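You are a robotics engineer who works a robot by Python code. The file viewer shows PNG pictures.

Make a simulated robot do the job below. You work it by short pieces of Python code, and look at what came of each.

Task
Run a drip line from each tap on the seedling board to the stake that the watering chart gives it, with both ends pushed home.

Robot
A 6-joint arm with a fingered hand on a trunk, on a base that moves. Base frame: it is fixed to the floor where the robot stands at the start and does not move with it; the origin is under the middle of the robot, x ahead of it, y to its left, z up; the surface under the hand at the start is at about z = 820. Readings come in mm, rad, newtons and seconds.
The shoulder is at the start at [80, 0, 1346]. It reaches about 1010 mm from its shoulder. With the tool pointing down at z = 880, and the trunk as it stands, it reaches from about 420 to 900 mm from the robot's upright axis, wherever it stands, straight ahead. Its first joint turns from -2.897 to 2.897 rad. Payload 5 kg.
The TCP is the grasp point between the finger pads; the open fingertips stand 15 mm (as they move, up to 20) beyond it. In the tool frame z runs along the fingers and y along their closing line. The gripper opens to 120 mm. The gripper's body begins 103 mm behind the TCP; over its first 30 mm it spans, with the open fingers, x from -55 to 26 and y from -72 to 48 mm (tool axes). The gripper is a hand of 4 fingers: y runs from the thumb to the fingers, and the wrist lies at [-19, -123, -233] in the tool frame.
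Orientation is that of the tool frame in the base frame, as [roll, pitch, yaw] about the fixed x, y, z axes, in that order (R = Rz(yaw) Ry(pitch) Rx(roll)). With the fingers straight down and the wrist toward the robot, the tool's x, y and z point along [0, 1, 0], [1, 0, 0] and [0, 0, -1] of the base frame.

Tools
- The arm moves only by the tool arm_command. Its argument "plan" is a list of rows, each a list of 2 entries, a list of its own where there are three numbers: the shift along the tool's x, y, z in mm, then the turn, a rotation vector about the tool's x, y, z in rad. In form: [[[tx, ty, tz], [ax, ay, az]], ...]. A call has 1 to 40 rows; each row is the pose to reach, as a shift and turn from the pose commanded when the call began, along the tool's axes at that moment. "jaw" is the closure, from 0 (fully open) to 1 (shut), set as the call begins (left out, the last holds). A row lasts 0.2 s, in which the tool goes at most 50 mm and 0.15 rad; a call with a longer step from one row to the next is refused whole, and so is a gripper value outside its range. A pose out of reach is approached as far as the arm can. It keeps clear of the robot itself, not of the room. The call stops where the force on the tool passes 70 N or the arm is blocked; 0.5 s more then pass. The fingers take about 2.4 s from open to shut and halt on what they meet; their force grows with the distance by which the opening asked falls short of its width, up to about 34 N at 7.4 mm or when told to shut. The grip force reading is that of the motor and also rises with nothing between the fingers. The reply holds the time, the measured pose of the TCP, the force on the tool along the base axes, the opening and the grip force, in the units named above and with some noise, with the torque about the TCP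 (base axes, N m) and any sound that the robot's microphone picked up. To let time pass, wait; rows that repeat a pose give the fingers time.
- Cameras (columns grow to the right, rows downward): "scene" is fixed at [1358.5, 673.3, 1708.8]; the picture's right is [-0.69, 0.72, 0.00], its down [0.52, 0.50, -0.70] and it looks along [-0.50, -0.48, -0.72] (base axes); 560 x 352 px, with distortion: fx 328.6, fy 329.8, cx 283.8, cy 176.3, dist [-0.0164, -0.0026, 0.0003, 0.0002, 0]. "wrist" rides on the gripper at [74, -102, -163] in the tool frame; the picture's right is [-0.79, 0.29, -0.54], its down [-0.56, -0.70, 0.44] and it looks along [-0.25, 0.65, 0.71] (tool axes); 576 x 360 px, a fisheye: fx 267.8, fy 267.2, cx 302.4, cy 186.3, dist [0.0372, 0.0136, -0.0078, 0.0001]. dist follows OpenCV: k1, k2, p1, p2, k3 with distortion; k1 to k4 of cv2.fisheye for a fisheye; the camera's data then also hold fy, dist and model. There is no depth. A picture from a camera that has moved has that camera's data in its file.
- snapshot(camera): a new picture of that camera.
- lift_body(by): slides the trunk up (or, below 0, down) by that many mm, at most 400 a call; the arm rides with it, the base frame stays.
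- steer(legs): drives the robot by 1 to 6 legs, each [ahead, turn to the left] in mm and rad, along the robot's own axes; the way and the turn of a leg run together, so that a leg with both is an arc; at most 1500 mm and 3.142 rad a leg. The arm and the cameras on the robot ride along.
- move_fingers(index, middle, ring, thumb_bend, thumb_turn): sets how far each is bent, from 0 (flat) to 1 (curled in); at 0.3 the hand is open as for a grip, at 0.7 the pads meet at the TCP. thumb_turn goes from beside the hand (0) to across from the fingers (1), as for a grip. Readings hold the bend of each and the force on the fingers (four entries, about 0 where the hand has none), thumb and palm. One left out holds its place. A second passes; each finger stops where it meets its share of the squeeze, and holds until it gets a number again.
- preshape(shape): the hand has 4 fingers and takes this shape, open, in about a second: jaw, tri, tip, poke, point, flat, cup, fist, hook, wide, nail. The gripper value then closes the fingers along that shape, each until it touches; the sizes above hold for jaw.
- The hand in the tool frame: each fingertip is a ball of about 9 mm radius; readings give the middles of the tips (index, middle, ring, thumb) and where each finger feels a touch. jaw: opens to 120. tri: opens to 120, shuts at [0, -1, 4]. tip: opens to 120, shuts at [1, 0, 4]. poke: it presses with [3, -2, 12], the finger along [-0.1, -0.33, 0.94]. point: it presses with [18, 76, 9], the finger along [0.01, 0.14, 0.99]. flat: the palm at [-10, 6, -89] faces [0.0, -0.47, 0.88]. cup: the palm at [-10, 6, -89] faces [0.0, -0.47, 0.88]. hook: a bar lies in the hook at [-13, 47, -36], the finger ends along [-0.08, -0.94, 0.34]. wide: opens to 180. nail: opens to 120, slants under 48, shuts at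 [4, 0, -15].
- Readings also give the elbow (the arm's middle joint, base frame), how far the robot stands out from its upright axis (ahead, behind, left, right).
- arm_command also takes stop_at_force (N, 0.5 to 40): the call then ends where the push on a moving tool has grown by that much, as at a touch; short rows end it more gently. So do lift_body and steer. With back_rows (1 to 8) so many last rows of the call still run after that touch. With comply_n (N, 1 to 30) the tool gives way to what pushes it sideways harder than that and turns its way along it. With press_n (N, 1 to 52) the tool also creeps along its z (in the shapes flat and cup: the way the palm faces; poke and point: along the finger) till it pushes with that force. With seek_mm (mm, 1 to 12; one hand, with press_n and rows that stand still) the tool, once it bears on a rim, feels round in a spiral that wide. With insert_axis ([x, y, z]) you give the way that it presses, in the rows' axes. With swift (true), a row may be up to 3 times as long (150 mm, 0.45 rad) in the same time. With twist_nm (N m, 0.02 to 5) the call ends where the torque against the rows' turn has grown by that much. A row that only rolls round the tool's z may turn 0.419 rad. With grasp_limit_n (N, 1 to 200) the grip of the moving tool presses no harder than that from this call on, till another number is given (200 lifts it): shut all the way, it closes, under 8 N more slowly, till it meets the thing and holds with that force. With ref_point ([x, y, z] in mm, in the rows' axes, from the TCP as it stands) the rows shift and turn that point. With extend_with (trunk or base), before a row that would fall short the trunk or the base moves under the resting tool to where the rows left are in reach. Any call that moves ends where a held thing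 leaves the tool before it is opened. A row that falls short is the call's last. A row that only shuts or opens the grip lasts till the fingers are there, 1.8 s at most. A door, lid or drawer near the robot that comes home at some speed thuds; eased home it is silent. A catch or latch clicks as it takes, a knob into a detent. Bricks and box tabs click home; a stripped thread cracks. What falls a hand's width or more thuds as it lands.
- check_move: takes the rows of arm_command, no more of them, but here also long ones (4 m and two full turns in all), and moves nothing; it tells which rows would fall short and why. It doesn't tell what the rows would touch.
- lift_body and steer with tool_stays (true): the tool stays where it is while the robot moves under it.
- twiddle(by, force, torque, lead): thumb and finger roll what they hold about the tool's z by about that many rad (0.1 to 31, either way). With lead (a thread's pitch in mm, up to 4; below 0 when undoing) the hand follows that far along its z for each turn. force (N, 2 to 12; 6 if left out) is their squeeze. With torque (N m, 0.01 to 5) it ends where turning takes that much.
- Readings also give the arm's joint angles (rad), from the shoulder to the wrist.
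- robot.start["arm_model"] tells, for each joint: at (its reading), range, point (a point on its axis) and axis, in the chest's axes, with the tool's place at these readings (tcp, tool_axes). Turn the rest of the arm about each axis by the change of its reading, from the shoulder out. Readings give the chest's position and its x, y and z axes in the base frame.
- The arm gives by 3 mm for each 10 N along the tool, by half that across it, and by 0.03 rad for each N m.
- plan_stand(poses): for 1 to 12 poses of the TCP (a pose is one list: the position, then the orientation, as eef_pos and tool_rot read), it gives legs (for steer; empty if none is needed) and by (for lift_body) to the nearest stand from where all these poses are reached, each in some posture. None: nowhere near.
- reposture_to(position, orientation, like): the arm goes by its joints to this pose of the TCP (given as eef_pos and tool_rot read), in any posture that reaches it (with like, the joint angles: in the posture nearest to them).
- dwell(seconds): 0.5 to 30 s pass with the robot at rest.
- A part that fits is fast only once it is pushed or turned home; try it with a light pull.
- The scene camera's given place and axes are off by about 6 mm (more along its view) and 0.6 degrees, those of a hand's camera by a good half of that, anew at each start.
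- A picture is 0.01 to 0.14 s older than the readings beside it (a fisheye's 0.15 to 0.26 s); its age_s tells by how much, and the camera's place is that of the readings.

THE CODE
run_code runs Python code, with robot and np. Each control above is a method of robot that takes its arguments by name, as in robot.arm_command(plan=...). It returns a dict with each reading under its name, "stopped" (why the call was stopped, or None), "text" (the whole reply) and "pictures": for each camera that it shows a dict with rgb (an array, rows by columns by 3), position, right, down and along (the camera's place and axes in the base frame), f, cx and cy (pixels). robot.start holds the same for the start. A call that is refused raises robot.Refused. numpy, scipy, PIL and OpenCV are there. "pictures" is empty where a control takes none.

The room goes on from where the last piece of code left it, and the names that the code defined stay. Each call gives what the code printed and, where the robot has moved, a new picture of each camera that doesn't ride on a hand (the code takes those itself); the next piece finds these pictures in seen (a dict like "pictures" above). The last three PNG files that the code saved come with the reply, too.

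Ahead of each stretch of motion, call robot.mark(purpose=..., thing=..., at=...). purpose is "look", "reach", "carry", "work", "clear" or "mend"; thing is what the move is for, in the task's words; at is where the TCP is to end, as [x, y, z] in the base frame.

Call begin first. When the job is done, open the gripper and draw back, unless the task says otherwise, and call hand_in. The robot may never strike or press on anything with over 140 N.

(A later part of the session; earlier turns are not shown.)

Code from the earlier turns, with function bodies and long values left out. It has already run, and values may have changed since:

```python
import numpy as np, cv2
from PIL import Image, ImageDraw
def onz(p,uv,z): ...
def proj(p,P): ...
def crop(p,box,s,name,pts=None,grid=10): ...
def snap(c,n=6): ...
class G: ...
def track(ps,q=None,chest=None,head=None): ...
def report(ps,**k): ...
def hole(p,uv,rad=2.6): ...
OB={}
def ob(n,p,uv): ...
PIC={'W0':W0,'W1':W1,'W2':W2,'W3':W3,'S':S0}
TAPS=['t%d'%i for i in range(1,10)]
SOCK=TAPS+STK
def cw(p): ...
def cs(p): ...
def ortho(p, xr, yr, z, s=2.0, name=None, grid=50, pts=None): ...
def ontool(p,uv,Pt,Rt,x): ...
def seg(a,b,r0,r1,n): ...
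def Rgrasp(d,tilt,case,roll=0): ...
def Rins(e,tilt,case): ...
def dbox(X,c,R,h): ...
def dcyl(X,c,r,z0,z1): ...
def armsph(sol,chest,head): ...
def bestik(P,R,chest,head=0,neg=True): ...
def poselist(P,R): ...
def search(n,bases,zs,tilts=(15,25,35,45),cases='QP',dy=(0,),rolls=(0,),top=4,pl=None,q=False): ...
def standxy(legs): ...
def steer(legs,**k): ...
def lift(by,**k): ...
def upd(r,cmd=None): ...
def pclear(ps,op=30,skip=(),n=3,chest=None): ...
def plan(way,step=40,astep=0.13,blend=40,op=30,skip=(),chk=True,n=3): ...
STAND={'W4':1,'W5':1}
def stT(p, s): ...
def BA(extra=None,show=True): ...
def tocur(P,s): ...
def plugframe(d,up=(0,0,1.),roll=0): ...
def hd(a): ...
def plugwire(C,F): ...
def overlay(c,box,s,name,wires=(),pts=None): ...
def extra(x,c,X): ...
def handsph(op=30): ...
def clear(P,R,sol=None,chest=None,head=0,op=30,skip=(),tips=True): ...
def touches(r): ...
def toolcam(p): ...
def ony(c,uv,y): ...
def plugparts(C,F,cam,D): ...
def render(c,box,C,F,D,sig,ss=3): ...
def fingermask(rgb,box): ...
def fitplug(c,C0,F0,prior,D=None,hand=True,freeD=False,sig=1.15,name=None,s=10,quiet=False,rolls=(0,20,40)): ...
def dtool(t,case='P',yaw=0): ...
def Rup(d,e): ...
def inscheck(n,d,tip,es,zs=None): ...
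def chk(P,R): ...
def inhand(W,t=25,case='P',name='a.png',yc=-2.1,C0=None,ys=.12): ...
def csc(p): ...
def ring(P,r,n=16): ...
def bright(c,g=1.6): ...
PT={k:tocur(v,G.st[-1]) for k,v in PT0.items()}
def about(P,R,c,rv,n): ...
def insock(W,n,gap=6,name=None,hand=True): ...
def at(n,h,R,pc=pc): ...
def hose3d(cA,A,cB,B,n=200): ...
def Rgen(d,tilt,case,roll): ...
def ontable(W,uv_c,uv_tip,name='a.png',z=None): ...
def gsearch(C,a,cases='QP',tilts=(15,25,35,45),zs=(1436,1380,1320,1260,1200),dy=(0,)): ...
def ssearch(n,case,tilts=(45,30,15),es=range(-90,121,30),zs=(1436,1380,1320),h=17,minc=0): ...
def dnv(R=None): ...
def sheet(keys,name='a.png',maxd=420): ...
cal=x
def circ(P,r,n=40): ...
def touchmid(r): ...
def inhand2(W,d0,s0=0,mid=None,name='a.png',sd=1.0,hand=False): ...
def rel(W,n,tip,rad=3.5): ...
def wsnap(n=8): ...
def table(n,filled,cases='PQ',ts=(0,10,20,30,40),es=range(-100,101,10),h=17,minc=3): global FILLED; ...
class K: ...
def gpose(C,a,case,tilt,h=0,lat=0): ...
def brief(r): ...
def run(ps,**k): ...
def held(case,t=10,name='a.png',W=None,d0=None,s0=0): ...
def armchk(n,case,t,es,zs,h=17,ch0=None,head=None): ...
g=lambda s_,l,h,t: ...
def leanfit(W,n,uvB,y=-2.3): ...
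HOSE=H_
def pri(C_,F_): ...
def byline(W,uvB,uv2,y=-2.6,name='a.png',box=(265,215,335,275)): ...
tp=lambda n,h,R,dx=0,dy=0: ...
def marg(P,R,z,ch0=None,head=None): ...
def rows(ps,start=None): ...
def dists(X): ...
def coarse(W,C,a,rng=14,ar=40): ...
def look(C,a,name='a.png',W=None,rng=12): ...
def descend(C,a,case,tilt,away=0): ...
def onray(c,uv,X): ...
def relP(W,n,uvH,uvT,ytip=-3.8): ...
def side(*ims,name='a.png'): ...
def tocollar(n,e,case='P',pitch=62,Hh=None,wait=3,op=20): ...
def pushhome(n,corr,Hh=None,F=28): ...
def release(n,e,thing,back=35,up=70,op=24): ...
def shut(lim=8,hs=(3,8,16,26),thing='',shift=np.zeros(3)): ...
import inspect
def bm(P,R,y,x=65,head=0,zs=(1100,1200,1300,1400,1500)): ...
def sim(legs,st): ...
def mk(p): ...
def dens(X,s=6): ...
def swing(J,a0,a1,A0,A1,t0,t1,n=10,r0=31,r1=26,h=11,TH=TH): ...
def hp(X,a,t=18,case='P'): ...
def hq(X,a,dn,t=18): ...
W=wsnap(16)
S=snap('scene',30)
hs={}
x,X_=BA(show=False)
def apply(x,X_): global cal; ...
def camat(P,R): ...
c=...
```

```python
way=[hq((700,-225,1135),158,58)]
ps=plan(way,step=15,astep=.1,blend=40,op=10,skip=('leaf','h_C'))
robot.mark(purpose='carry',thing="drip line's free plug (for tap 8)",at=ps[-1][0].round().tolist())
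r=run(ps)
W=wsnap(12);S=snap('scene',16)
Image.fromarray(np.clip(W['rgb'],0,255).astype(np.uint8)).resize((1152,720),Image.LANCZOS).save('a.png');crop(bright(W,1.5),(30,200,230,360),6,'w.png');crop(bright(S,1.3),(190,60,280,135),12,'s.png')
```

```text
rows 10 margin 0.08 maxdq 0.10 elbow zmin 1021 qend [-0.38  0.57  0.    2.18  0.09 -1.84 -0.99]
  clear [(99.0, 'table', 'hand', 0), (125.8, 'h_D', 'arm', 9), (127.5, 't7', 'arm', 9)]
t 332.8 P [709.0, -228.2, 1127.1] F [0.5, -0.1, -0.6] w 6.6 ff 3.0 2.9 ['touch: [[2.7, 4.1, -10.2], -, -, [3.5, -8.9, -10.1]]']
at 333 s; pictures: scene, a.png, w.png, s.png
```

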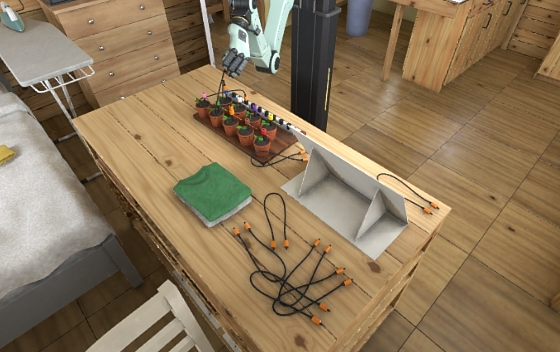

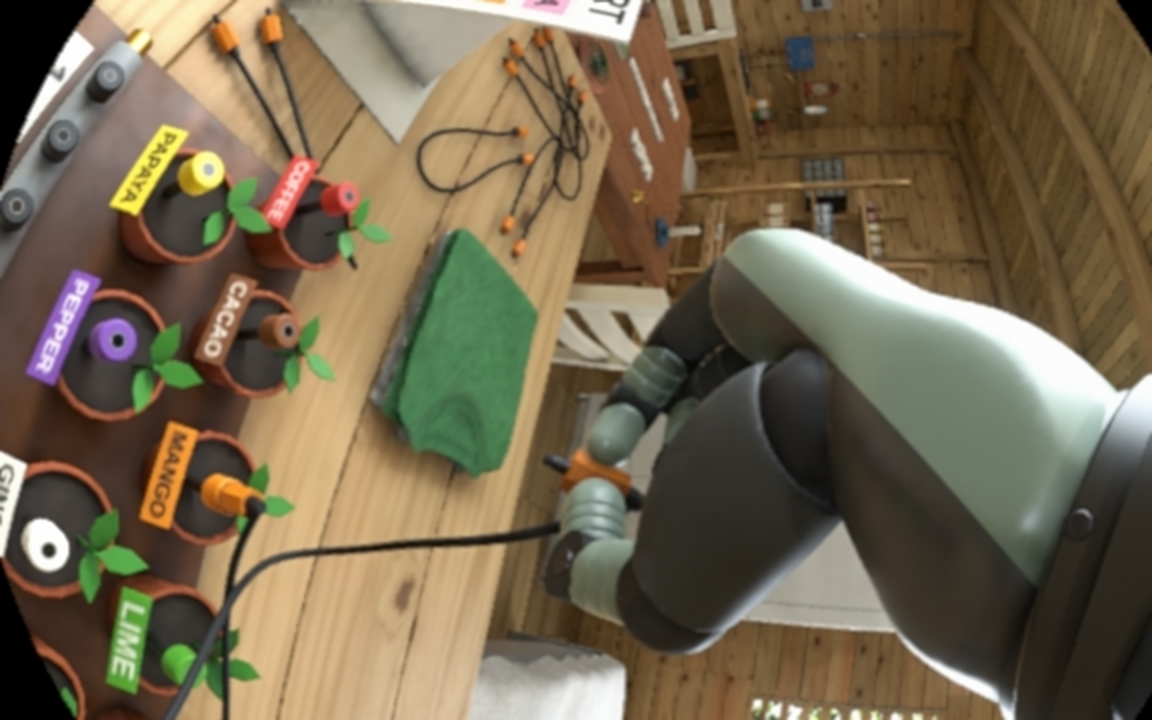

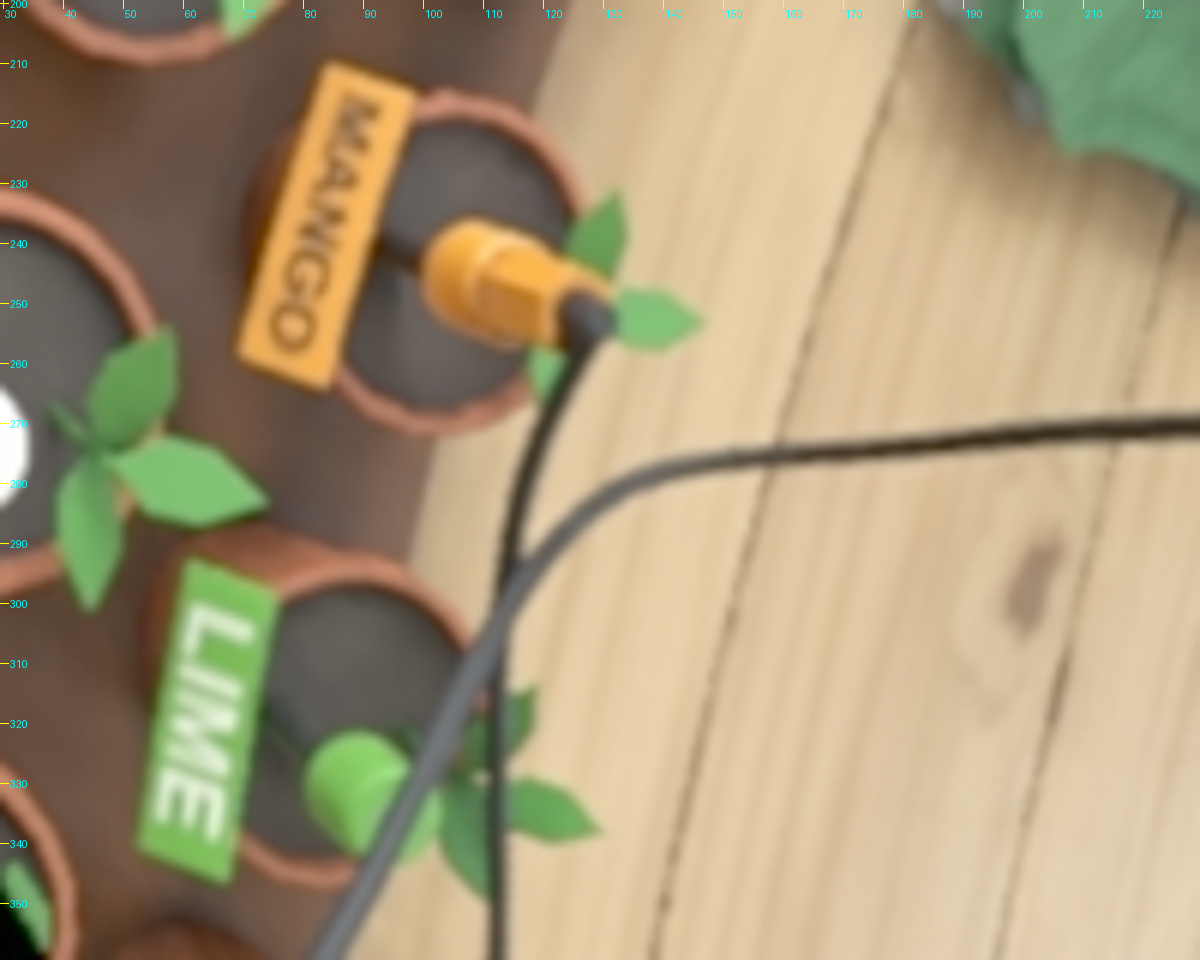

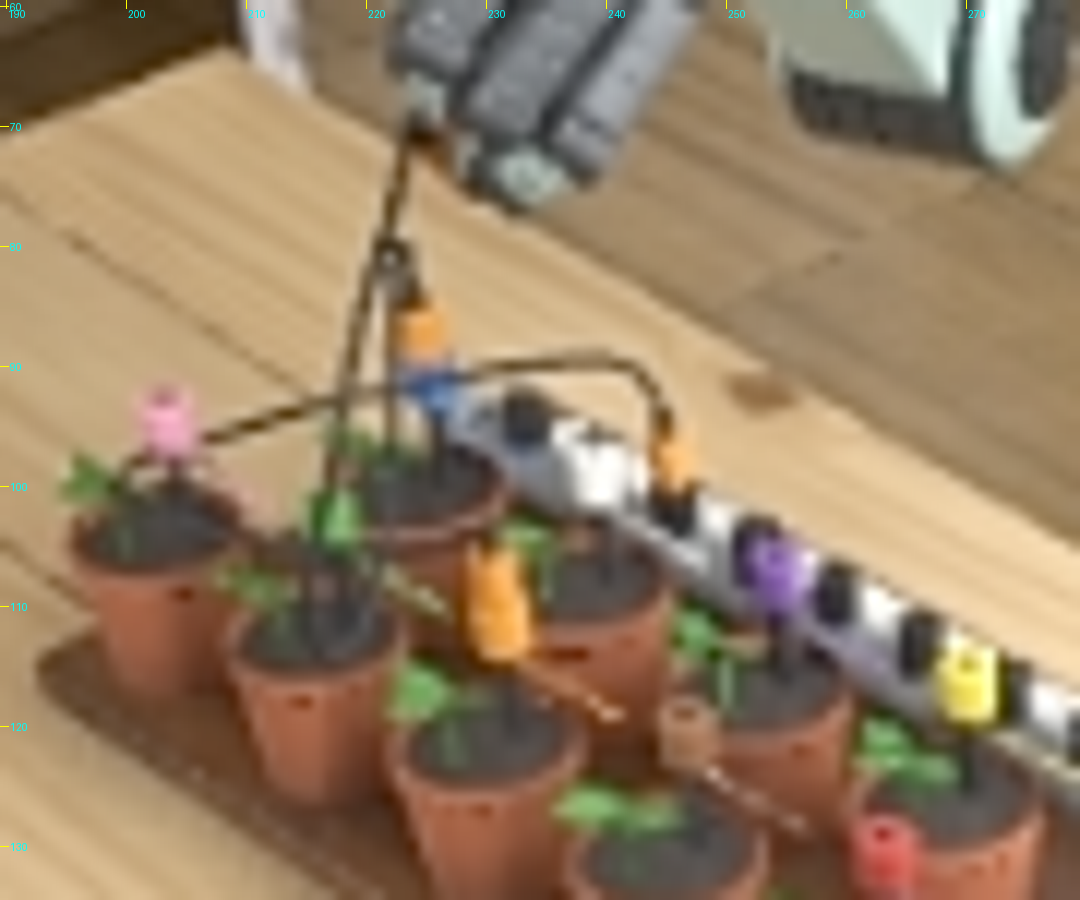

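```python
c=cw(W);PIC['m2b']=W;STAND['m2b']=2
for n,u in(('t1',(53,39)),('t2',(30.5,68.5)),('t3',(8,104)),('yellow',(103.5,85.5)),('red',(173,98)),('purple',(59,170)),('brown',(143,166)),('white',(24.5,275))):
    h=hole(W,np.array(u,float),2.2);print(n,h.round(1),(onz(c,h,PT[n][2])-PT[n]).round(1))
    if n in('purple','brown','white','t2','t3','t1'): ob(n,'m2b',h)
x,X_=BA(show=False);apply(x,X_);print({n:PT[n].round(1).tolist() for n in('t7','t8','t9','green','pink')})
held('P',18,W=W)
```

```text
t1 [49.3 44.5] [ 0.8 -3.6  0. ]
t2 [31.2 67.3] [-0.9  7.4  0. ]
t3 [  8.  102.6] [-1.8  7.4  0. ]
yellow [103.8  84.5] [-0.8  5.6  0. ]
red [174.2  97.8] [-0.7  3.3  0. ]
purple [ 58.5 169.9] [-3.3  5.8  0. ]
brown [143.8 165.1] [-2.8  3.8  0. ]
white [ 24.  274.9] [-5.2  5.5  0. ]
scene [-3.78 -2.75 -7.19  7.03  9.03 13.56] wrist [ 4.02  0.82  3.99  5.78 -0.09  8.21] [0.4  0.39 0.54 1.39 1.16 0.88] z [881.04 943.92 828.75] [0.45 0.44 0.76] stands [ -0.5   -1.39  -1.28  -0.69   0.72 -13.77] [0.45 0.46 1.32 0.81 0.97 2.75]
moved [-3.5  4.4] rot -0.016
{'t7': [526.5, -358.9, 881.0], 't8': [526.8, -403.8, 881.0], 't9': [527.2, -448.8, 881.1], 'green': [680.7, -362.4, 943.9], 'pink': [681.4, -457.3, 943.9]}
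cost 0.200 C [ 2.71 -2.33 -6.73] d [0.97 0.04 0.24] tilt 14.1 yaw 2.2 tip [22.58 -1.55 -1.74] pinch along 1.3 off [ 0.9  -0.06 -3.58]
at 333 s; pictures: a.png
```

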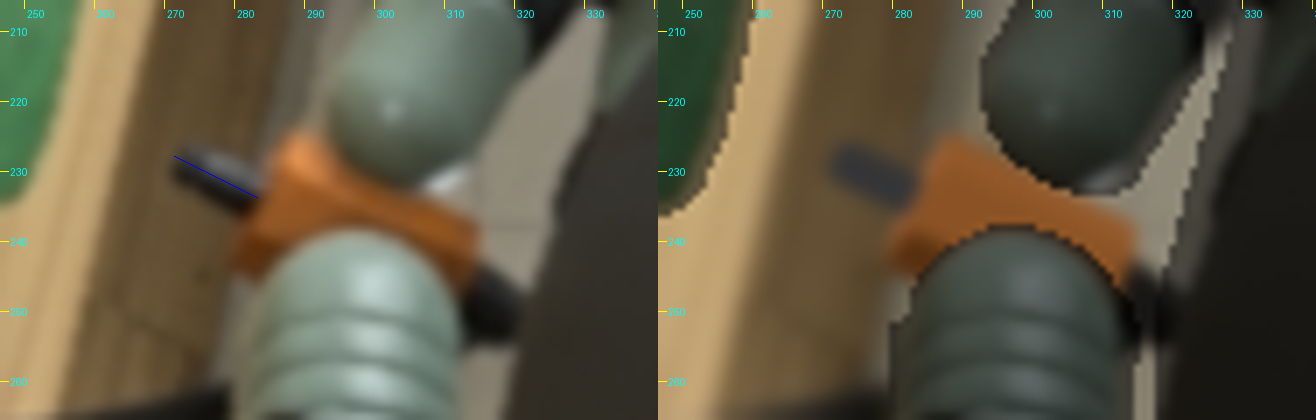

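```python
del OB['t1']['m2b']
x,X_=BA(show=False);apply(x,X_)
del HOSE['C']
e=22;Rf=Rins(e,15,'P');tip=K.tip.copy()
def tipat(X,R,tip): return (np.array(X,float)-R@tip,R)
H8=PT['t8']
way=[hq((630,-330,1150),185,78),tipat(H8+[10,0,170],Rf,tip),tipat(H8+[0,0,60],Rf,tip),tipat(H8+[0,0,17],Rf,tip)]
ps=plan(way,step=20,astep=.1,blend=50,op=10,skip=('leaf',),n=5)
```

```text
scene [-3.64 -2.62 -7.21  7.14  8.95 13.51] wrist [ 4.02  0.74  3.94  5.53 -0.13  8.01] [0.4  0.39 0.53 1.38 1.16 0.88] z [881.06 943.95 828.73] [0.45 0.43 0.75] stands [ -0.5   -1.42  -1.23  -0.58   0.59 -12.1 ] [0.45 0.46 1.31 0.78 0.9  2.76]
moved [-0.1  0.2] rot -0.002
rows 22 margin 0.05 maxdq 0.12 elbow zmin 933 qend [ 0.58 -0.25  0.    2.11  1.39 -1.7  -2.71]
  clear [(18.5, 't7', 'hand', 21), (20.1, 'h_D', 'hand', 21), (30.3, 't8', 'hand', 21), (31.4, 't9', 'hand', 21), (39.0, 'labels', 'hand', 21)]
at 333 s; pictures: scene
```

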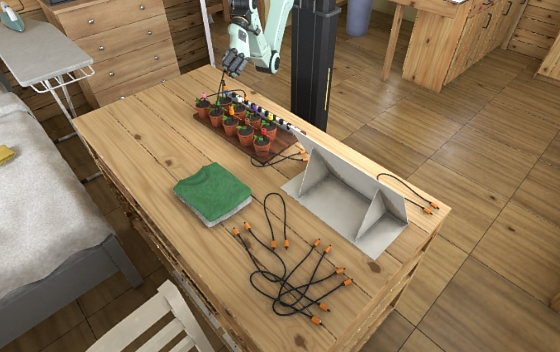

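```python
o=track(ps);print([round(float(s[1]),2) for s in o])
robot.mark(purpose='carry',thing="drip line's free plug (for tap 8)",at=ps[-1][0].round().tolist())
r=run(ps[:-5])
S=snap('scene',10);crop(bright(S,1.3),(190,50,280,135),10,'s.png')
W=wsnap(8);Image.fromarray(np.clip(W['rgb'],0,255).astype(np.uint8)).resize((1152,720),Image.LANCZOS).save('w.png')
```

```text
[0.17, 0.18, 0.19, 0.16, 0.12, 0.09, 0.07, 0.05, 0.05, 0.05, 0.07, 0.09, 0.11, 0.14, 0.18, 0.21, 0.25, 0.28, 0.28, 0.29, 0.3, 0.29]
t 336.6 P [538.2, -400.2, 1007.5] F [-0.2, 0.3, 0.0] w 5.7 ff 3.5 3.0 ['touch: [[4.1, 4.0, -8.7], -, -, [5.0, -8.7, -10.2]]']
at 337 s; pictures: scene, s.png, w.png
```

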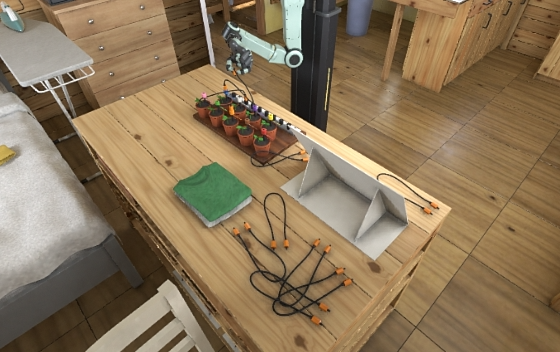

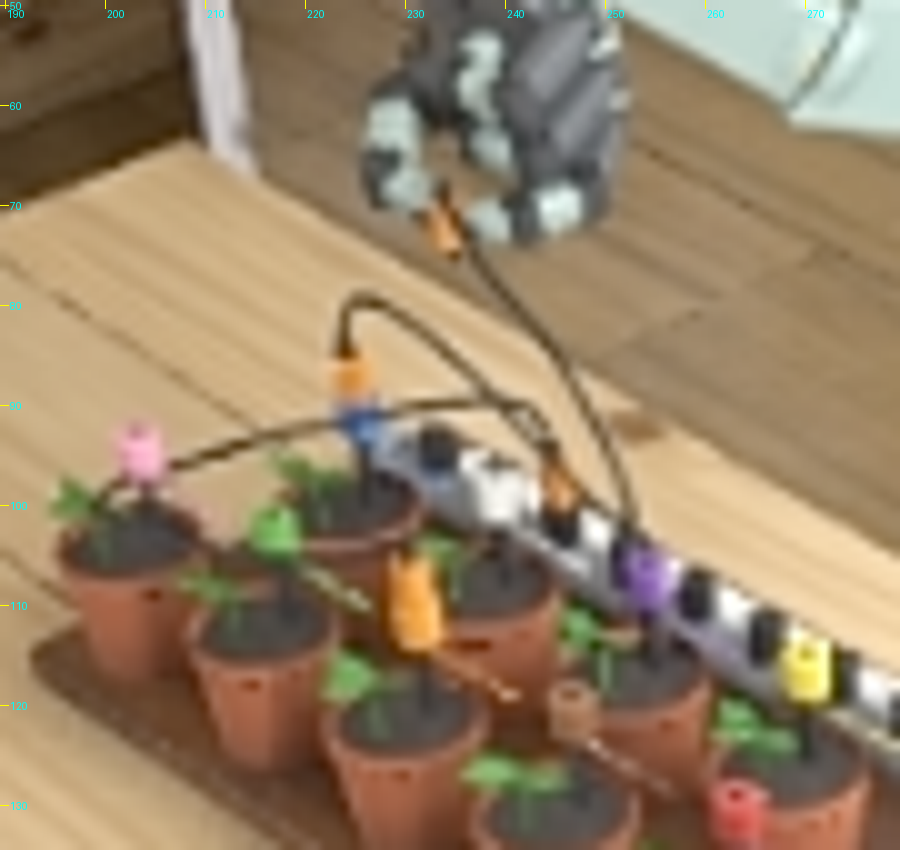

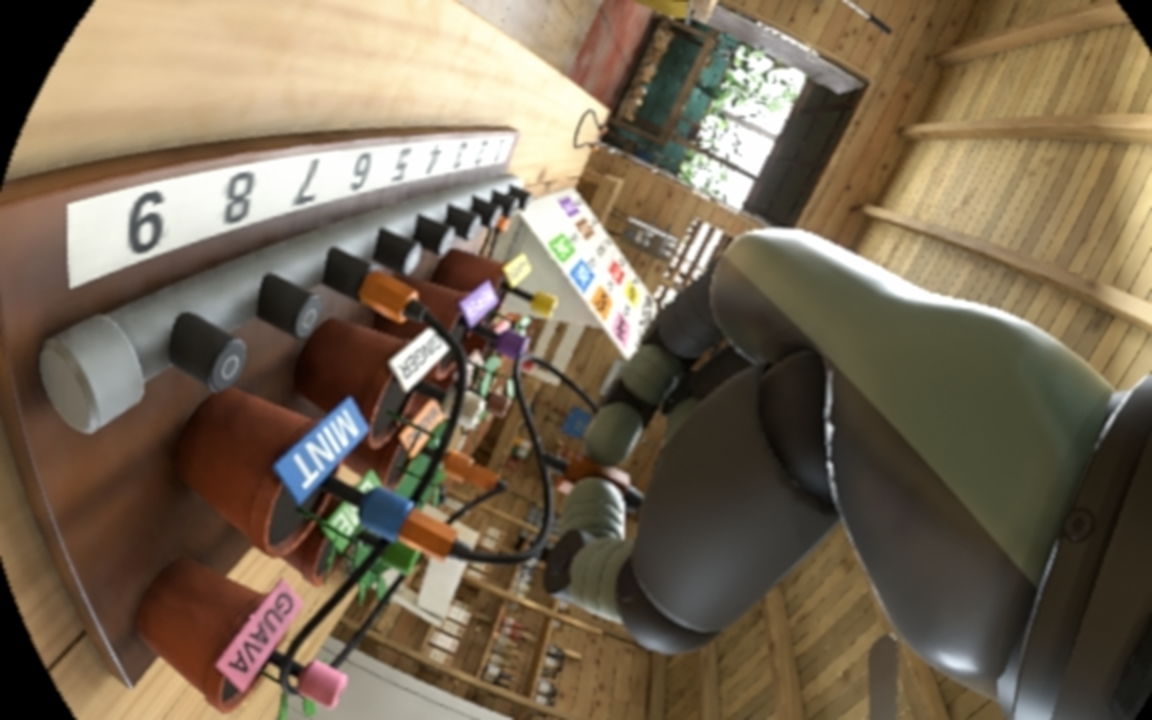

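```python
r=run(ps[-5:])
W=wsnap(10);K.W=W;crop(bright(W,1.7),(225,185,335,275),9,'w.png')
S=snap('scene',10);crop(bright(S,1.3),(190,60,290,135),10,'s.png')
print(proj(cw(W),PT['t8']),proj(toolcam(W),tip))
```

```text
t 338.7 P [533.6, -399.4, 916.7] F [0.7, -1.0, -1.3] w 5.7 ff 3.3 3.0 ['touch: [[3.6, 4.2, -8.9], -, -, [4.7, -8.8, -9.8]]'] 
[254.72 218.01] [271.5 227.9]
at 339 s; pictures: scene, w.png, s.png
```

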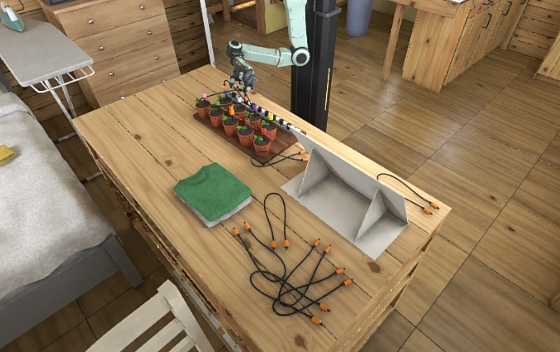

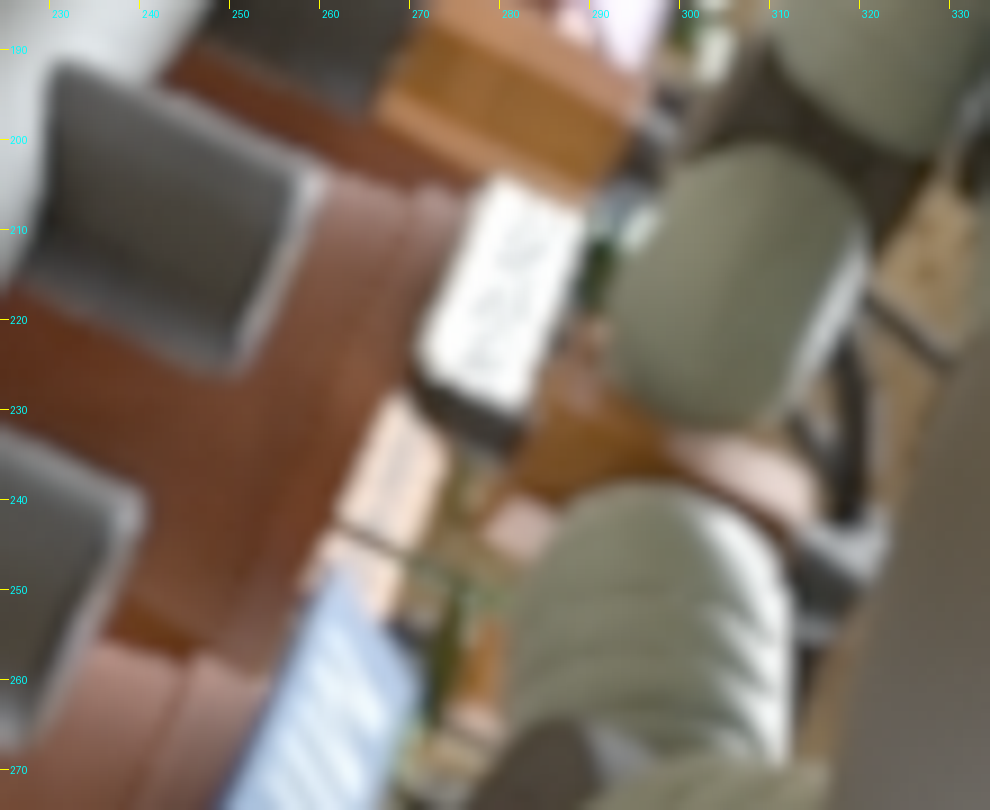

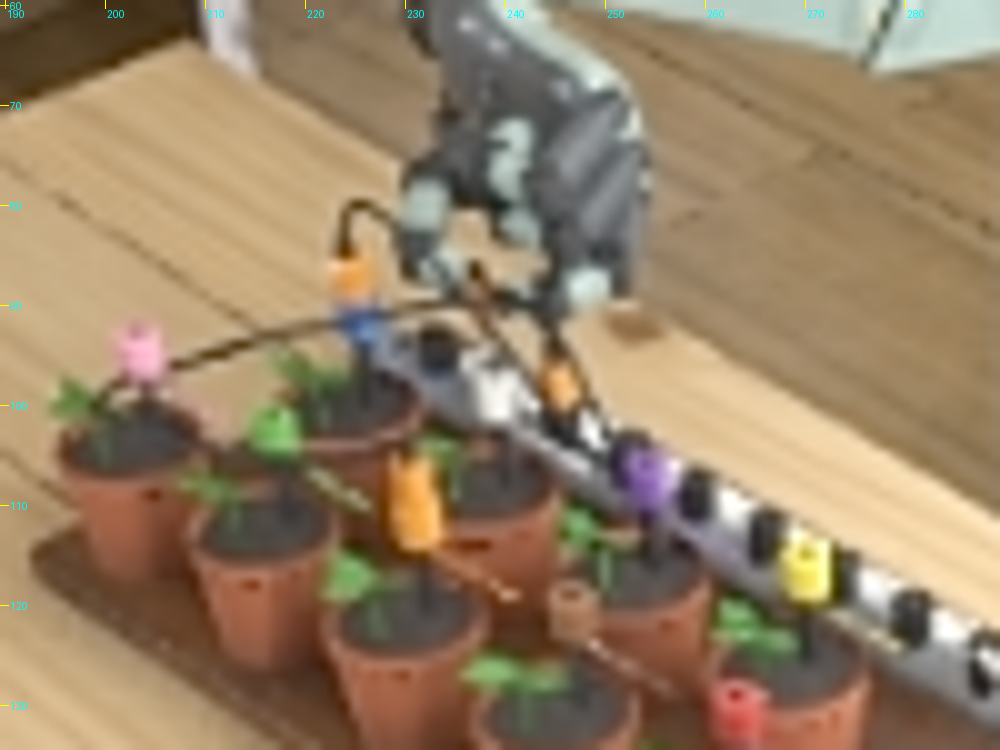

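```python
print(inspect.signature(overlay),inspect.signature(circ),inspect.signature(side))
c=cw(W)
def ring(X,r,n=40): return np.array([X+r*hd(t) for t in np.linspace(0,360,n)])
overlay(cw(bright(W,1.7)),(190,130,320,290),7,'a.png',[ring(PT[n],8.8) for n in TAPS]+[ring(PT[n]-[0,0,17],8.8) for n in TAPS])
Image.fromarray(np.clip(bright(W,1.3)['rgb'],0,255).astype(np.uint8)).resize((1152,720),Image.LANCZOS).save('w.png')
print({n:proj(c,PT[n]).round(1).tolist() for n in SOCK})
```

```text
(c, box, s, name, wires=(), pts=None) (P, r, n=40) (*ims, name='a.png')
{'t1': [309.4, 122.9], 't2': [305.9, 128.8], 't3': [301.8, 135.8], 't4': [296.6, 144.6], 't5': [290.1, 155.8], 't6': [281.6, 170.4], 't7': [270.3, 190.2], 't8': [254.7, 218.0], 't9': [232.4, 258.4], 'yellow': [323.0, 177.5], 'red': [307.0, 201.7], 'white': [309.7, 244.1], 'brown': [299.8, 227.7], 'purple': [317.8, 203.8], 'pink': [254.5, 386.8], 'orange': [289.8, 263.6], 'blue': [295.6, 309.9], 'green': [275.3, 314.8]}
at 339 s; pictures: a.png, w.png
```

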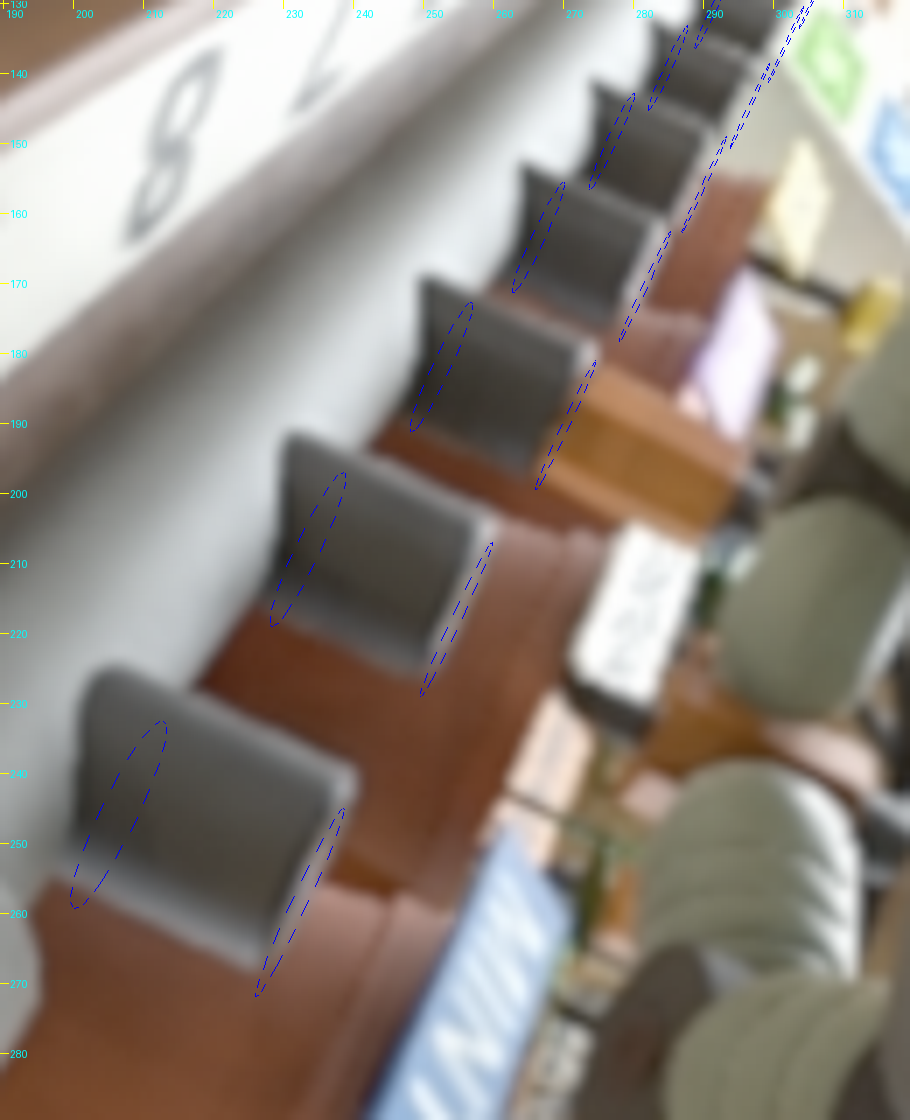

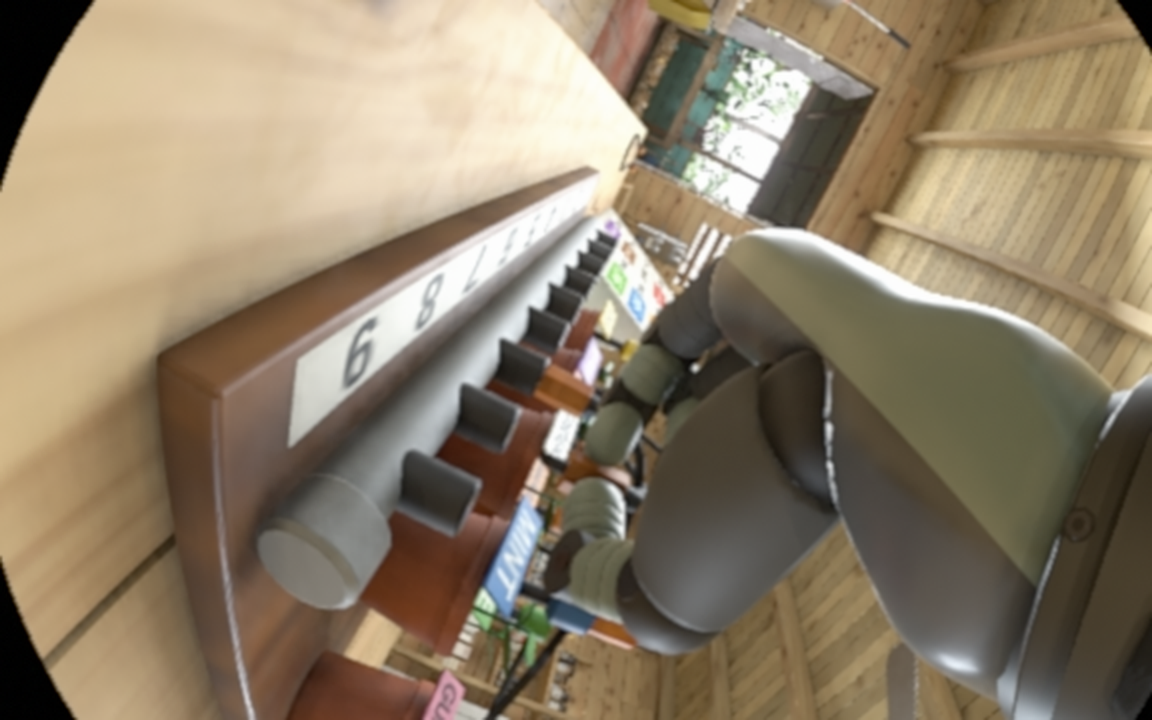

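```python
PIC['m2c']=W;STAND['m2c']=2
for n,u in(('t9',(233,254.2)),('t8',(255,214.7)),('t6',(281.5,168.3)),('t5',(290,154.2))): ob(n,'m2c',u)
x,X_=BA(show=False);apply(x,X_);print(PT['t8'])
Hh,T,tip=relP(W,'t8',(255,214.7),(270.3,227.5),-3.0)
crop(bright(W,1.7),(258,212,328,262),14,'w.png')
byline(W,(312,244.5),(270.3,227.5))
```

```text
scene [-4.37 -2.63 -7.24  7.01  9.41 13.8 ] wrist [3.91 0.66 4.05 4.85 0.16 8.45] [0.38 0.37 0.51 1.3  1.02 0.85] z [880.85 943.79 828.47] [0.4  0.4  0.74] stands [-0.64 -1.43 -1.54  0.11 -0.29 -8.97] [0.44 0.46 1.3  0.62 0.65 1.92]
moved [-0.7  0.9] rot -0.004
[ 525.2  -402.46  880.86]
tip tool [24.1 -3.  -3.6] hole-PT [-0.4  0.3 -0.6] tip-hole [ 1.  -4.8 13.8] view [ 0.59  0.8  -0.06]
C [ 3.9 -2.6 -9.6] tilt 18.4 tip [23.3 -2.6 -3.1] len 32.1
at 339 s; pictures: w.png, a.png
```

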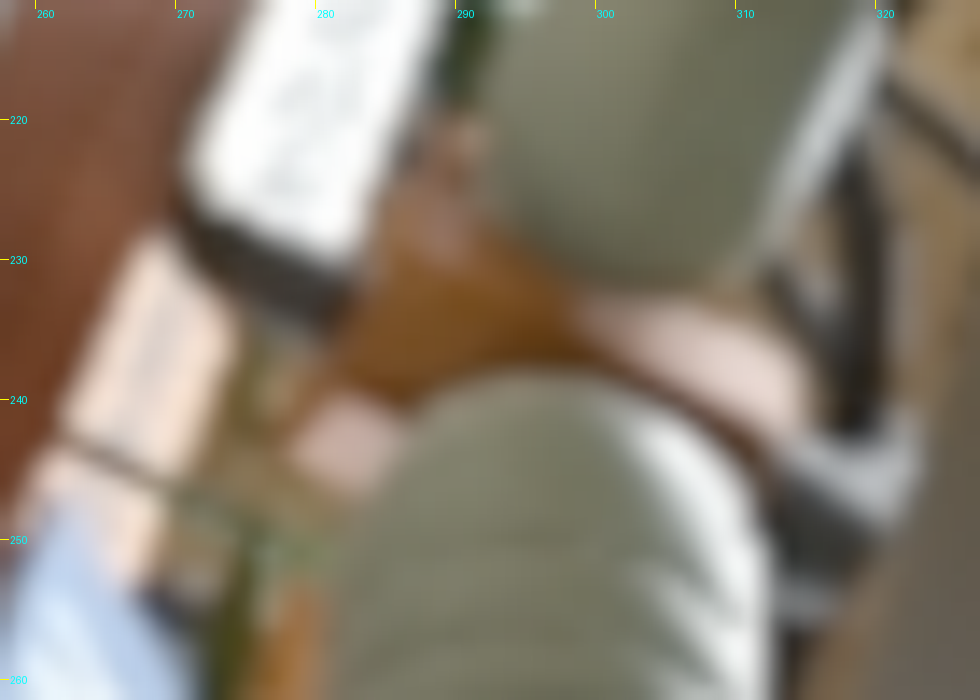

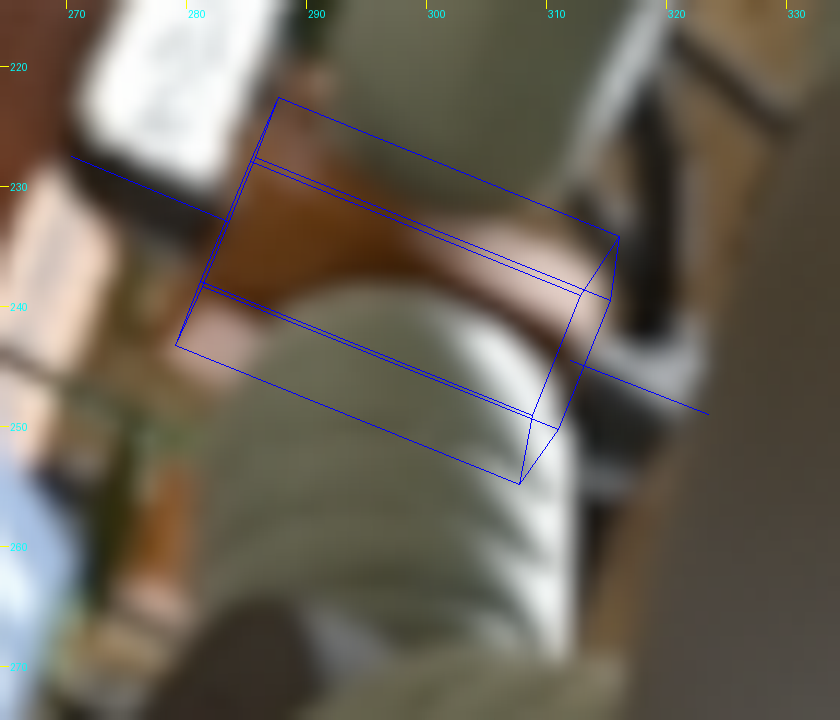

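```python
e=22;Rf=Rins(e,19,'P');tip=ony(toolcam(W),(270.5,227.7),-2.7);off=G.cP-W['P'];print(off,tip)
P1=tipat(Hh+[0,0,8],Rf,tip)[0]+off;P2=P1-[0,0,5]
ps=[(P1,Rf),(P2,Rf),(P2,Rf)];report(ps);pclear(ps,10,('leaf','t8'))
robot.mark(purpose='work',thing="plug into tap 8",at=(P2-[0,0,12]).round().tolist())
r=run(ps)
W=wsnap(10);K.W=W;crop(bright(W,1.7),(240,195,330,265),11,'w.png');print(proj(cw(W),Hh))
```

```text
[-0.79  1.15  3.06] [23.73 -2.7  -3.03]
rows 3 margin 0.31 maxdq 0.08 elbow zmin 937 qend [ 0.55 -0.24  0.    2.12  1.33 -1.7  -2.66]
  clear [(12.1, 't7', 'hand', 1), (15.7, 'h_D', 'hand', 1), (21.5, 't9', 'hand', 1)]
t 339.5 P [532.0, -394.4, 904.7] F [0.1, -0.1, -1.2] w 5.7 ff 3.3 3.0 ['touch: [[3.9, 4.3, -9.3], -, -, [4.8, -9.1, -9.8]]'] 
[265.93 228.32]
at 340 s; pictures: scene, w.png
```

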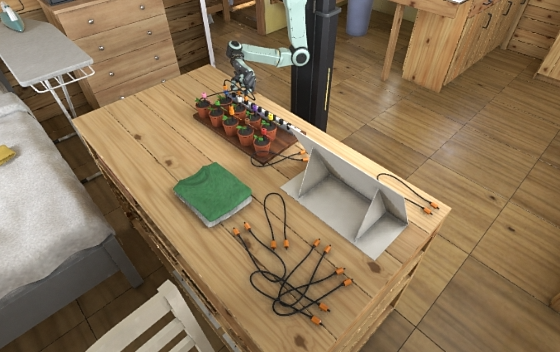

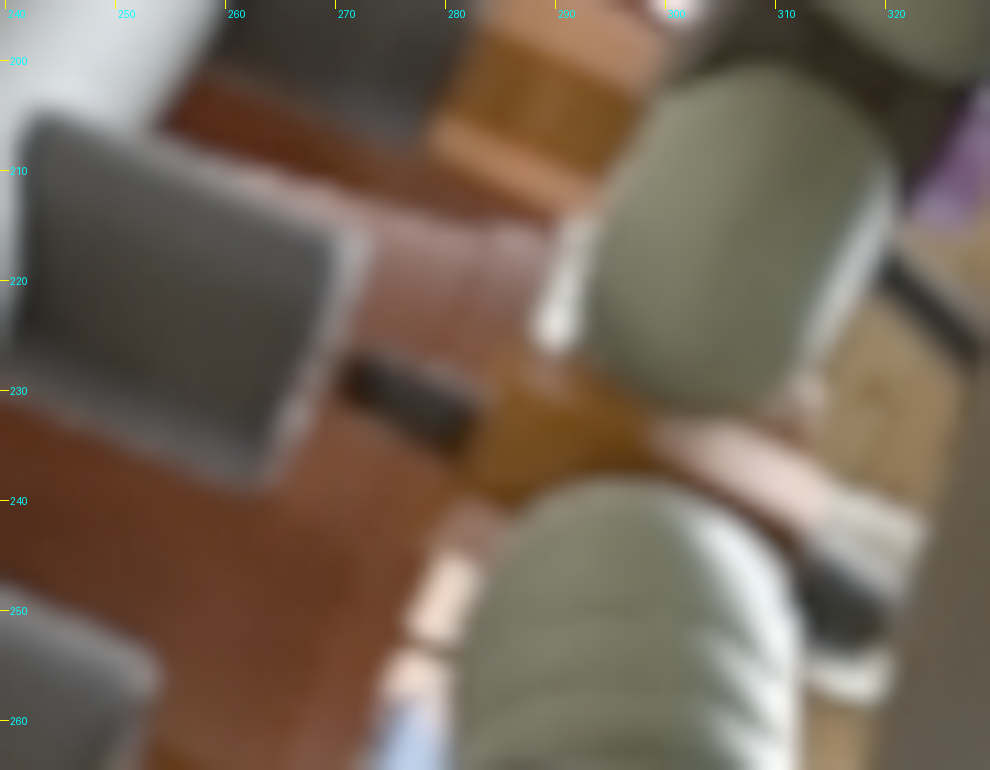

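```python
Hh,T,tip=relP(W,'t8',(267.5,227.3),(270.2,228.3),-2.7)
z0=W['P'][2]-(T-Hh)[2]
P=G.cP.copy();R=G.cR
r=run([(P-[0,0,z],R) for z in(2,4,5.5,7,8.5)],stop_at_force=6)
W=wsnap(10);K.W=W;print('depth %.1f'%(z0-W['P'][2]));crop(bright(W,1.7),(240,195,330,265),11,'w.png')
```

```text
tip tool [23.5 -2.7 -2.1] hole-PT [-1.3  1.   0.1] tip-hole [-0.5 -0.5  2.1] view [ 0.61  0.79 -0.06]
t 341.2 P [533.8, -395.2, 898.4] F [-0.4, -0.4, 2.4] w 5.7 ff 5.2 6.1 ['touch: [[0.6, 4.3, -8.2], -, -, [2.1, -8.0, -9.3]]'] 
depth 4.5
at 341 s; pictures: scene, w.png
```

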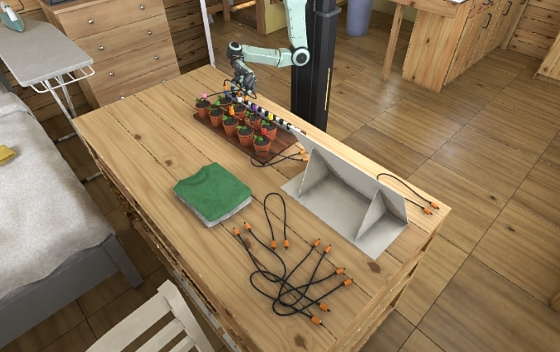

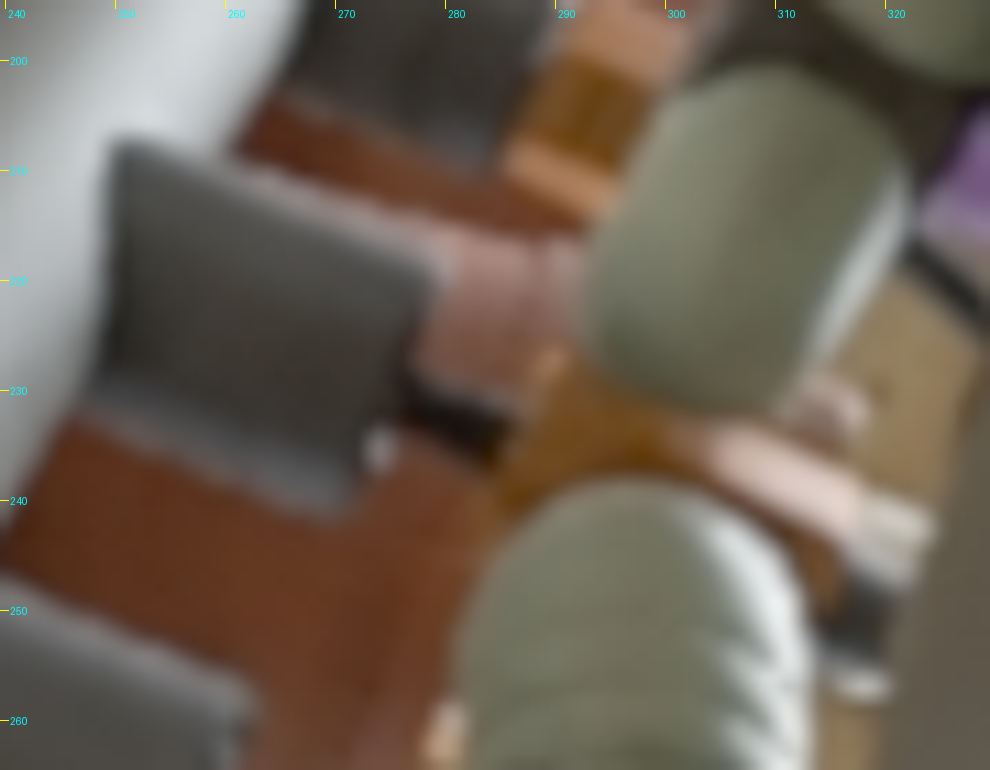

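```python
r=robot.dwell(seconds=1.0);print(r['text'][:900])
W=wsnap(16);crop(bright(W,2.2),(262,212,300,248),26,'w.png')
```

```text
time_s: 342.2
eef_pos: [533.8, -395.2, 898.3]
tool_rot: [3.134, 1.237, -2.761]
ft_force: [-0.1, -1.1, 2.0]
mean force: [0.41, -0.44, 1.51]
torque: [-0.01, -0.03, -0.01]
grip_width: 6.0
gripper_force: 3.7
shape: nail
bend: [0.74, 0.99, 1.0, 0.48, 1.0]
finger forces: [3.3, 0.1, 0.0, 0.1, 4.4, 0.0]
fingertips: [[4.8, 10.7, -14.0], [-11.1, -3.1, -66.5], [-33.2, -6.1, -74.9], [3.4, -16.0, -17.0]]
touch: [[2.2, 5.3, -8.7], -, -, [2.2, -8.7, -8.7]]
joint angles: [0.552, -0.243, 0.0, 2.093, 1.332, -1.695, -2.679]
elbow: [95.9, -404.5, 934.8]
trunk travel left (down, up): [-620.0, 220.0]
robot x, y, heading: [68.4, -442.7, -0.016]
stands out: [479.0, 296.0, 338.0, 338.0]
chest position: [68.3, -440.2, 1341.8]
chest axes: [[0.9999, -0.0147, 0.0001], [0.0147, 0.9999, 0.0001], [-0.0001, -0.0001, 1.0]]
at 342 s; pictures: scene, w.png
```

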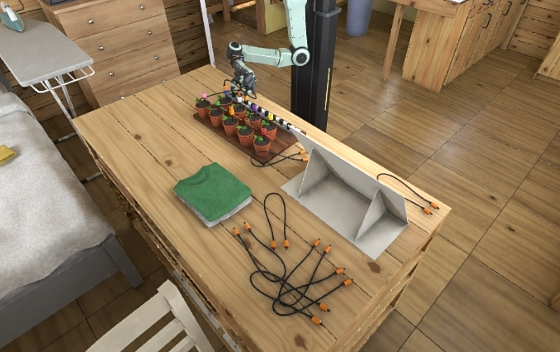

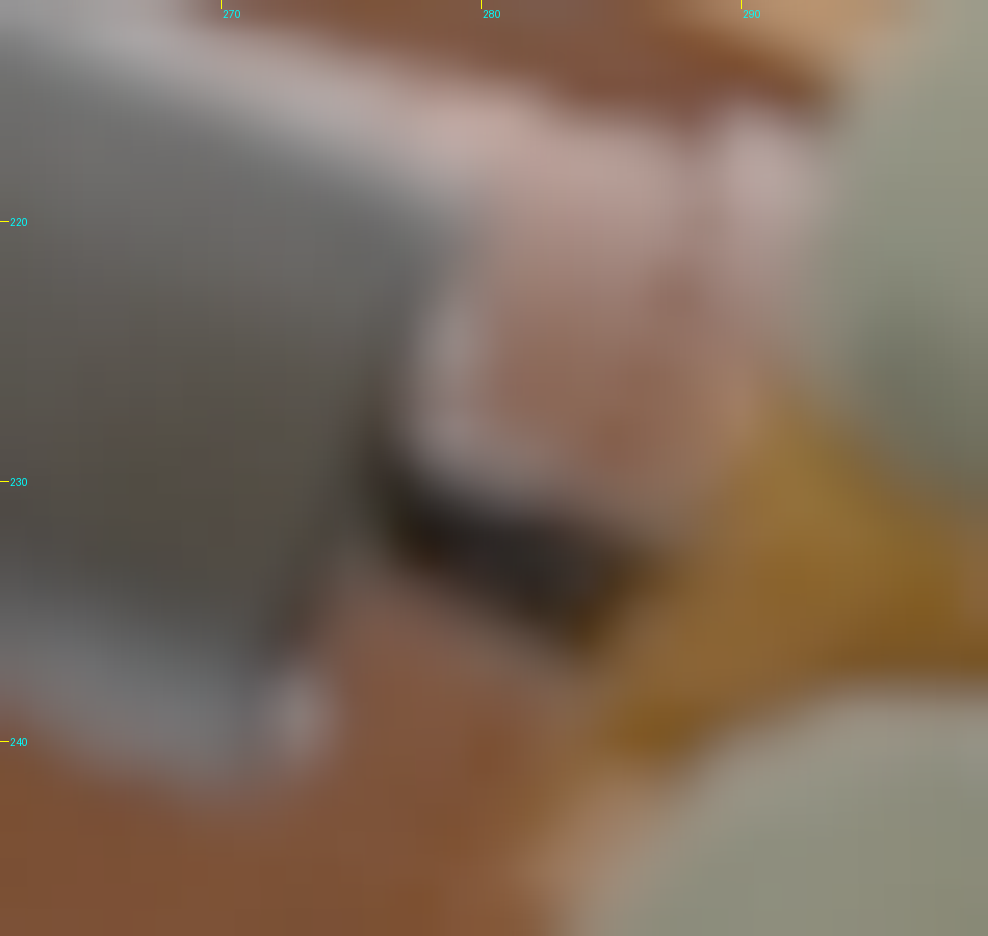

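```python
P=G.cP+[0,-1.1,0];R=G.cR
r=run([(P,R)]*4,press_n=5,insert_axis=dnv())
W=wsnap(12);K.W=W;print('depth %.1f'%(z0-W['P'][2]));crop(bright(W,1.9),(255,205,330,262),13,'w.png')
```

```text
t 343.4 P [532.5, -395.5, 896.7] F [0.7, 0.8, 4.0] w 5.6 ff 7.3 6.5 ['mean force: [0.01, 0.86, 2.83]', 'touch: [[3.4, 5.1, -8.1], -, -, [4.8, -8.9, -8.8]]'] 
depth 4.8
at 343 s; pictures: scene, w.png
```

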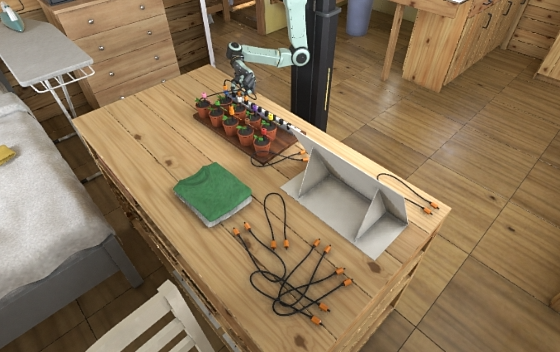

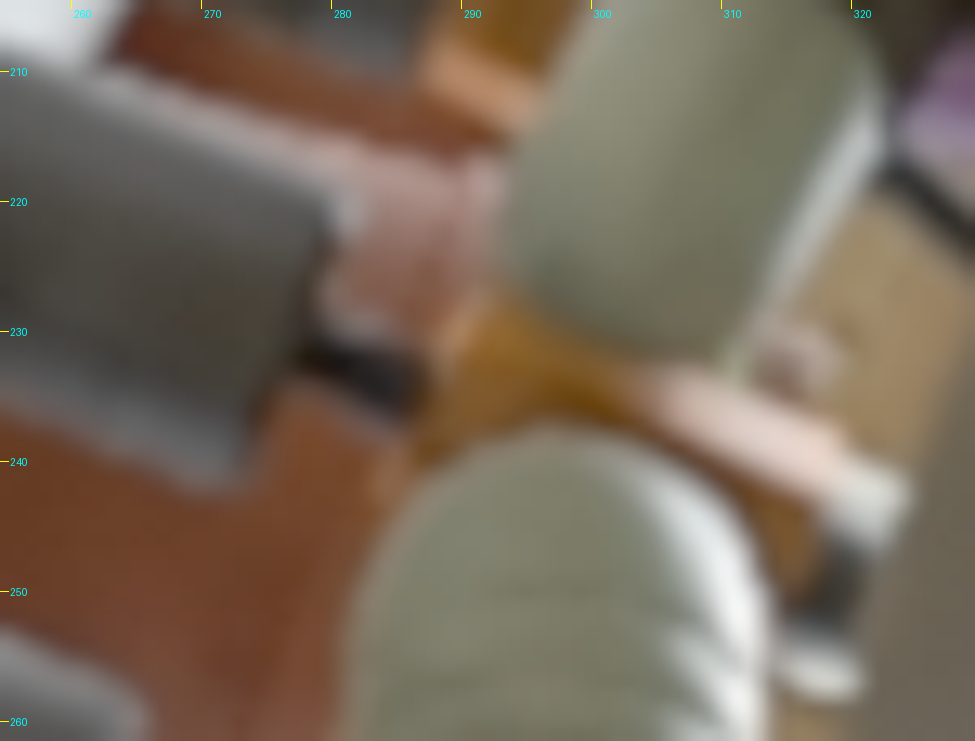

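```python
P=G.cP+[0,0.4,0];R=G.cR
r=run([(P,R)]*5,press_n=7,insert_axis=dnv())
W=wsnap(12);K.W=W;print('depth %.1f'%(z0-W['P'][2]));crop(bright(W,1.9),(255,205,330,262),13,'w.png')
```

```text
t 344.6 P [533.2, -395.2, 897.1] F [0.6, 0.0, 5.6] w 5.7 ff 7.3 7.2 ['mean force: [0.29, -0.21, 4.5]', 'touch: [[1.6, 4.9, -8.4], -, -, [3.7, -8.7, -9.8]]'] 
depth 7.3
at 345 s; pictures: scene, w.png
```

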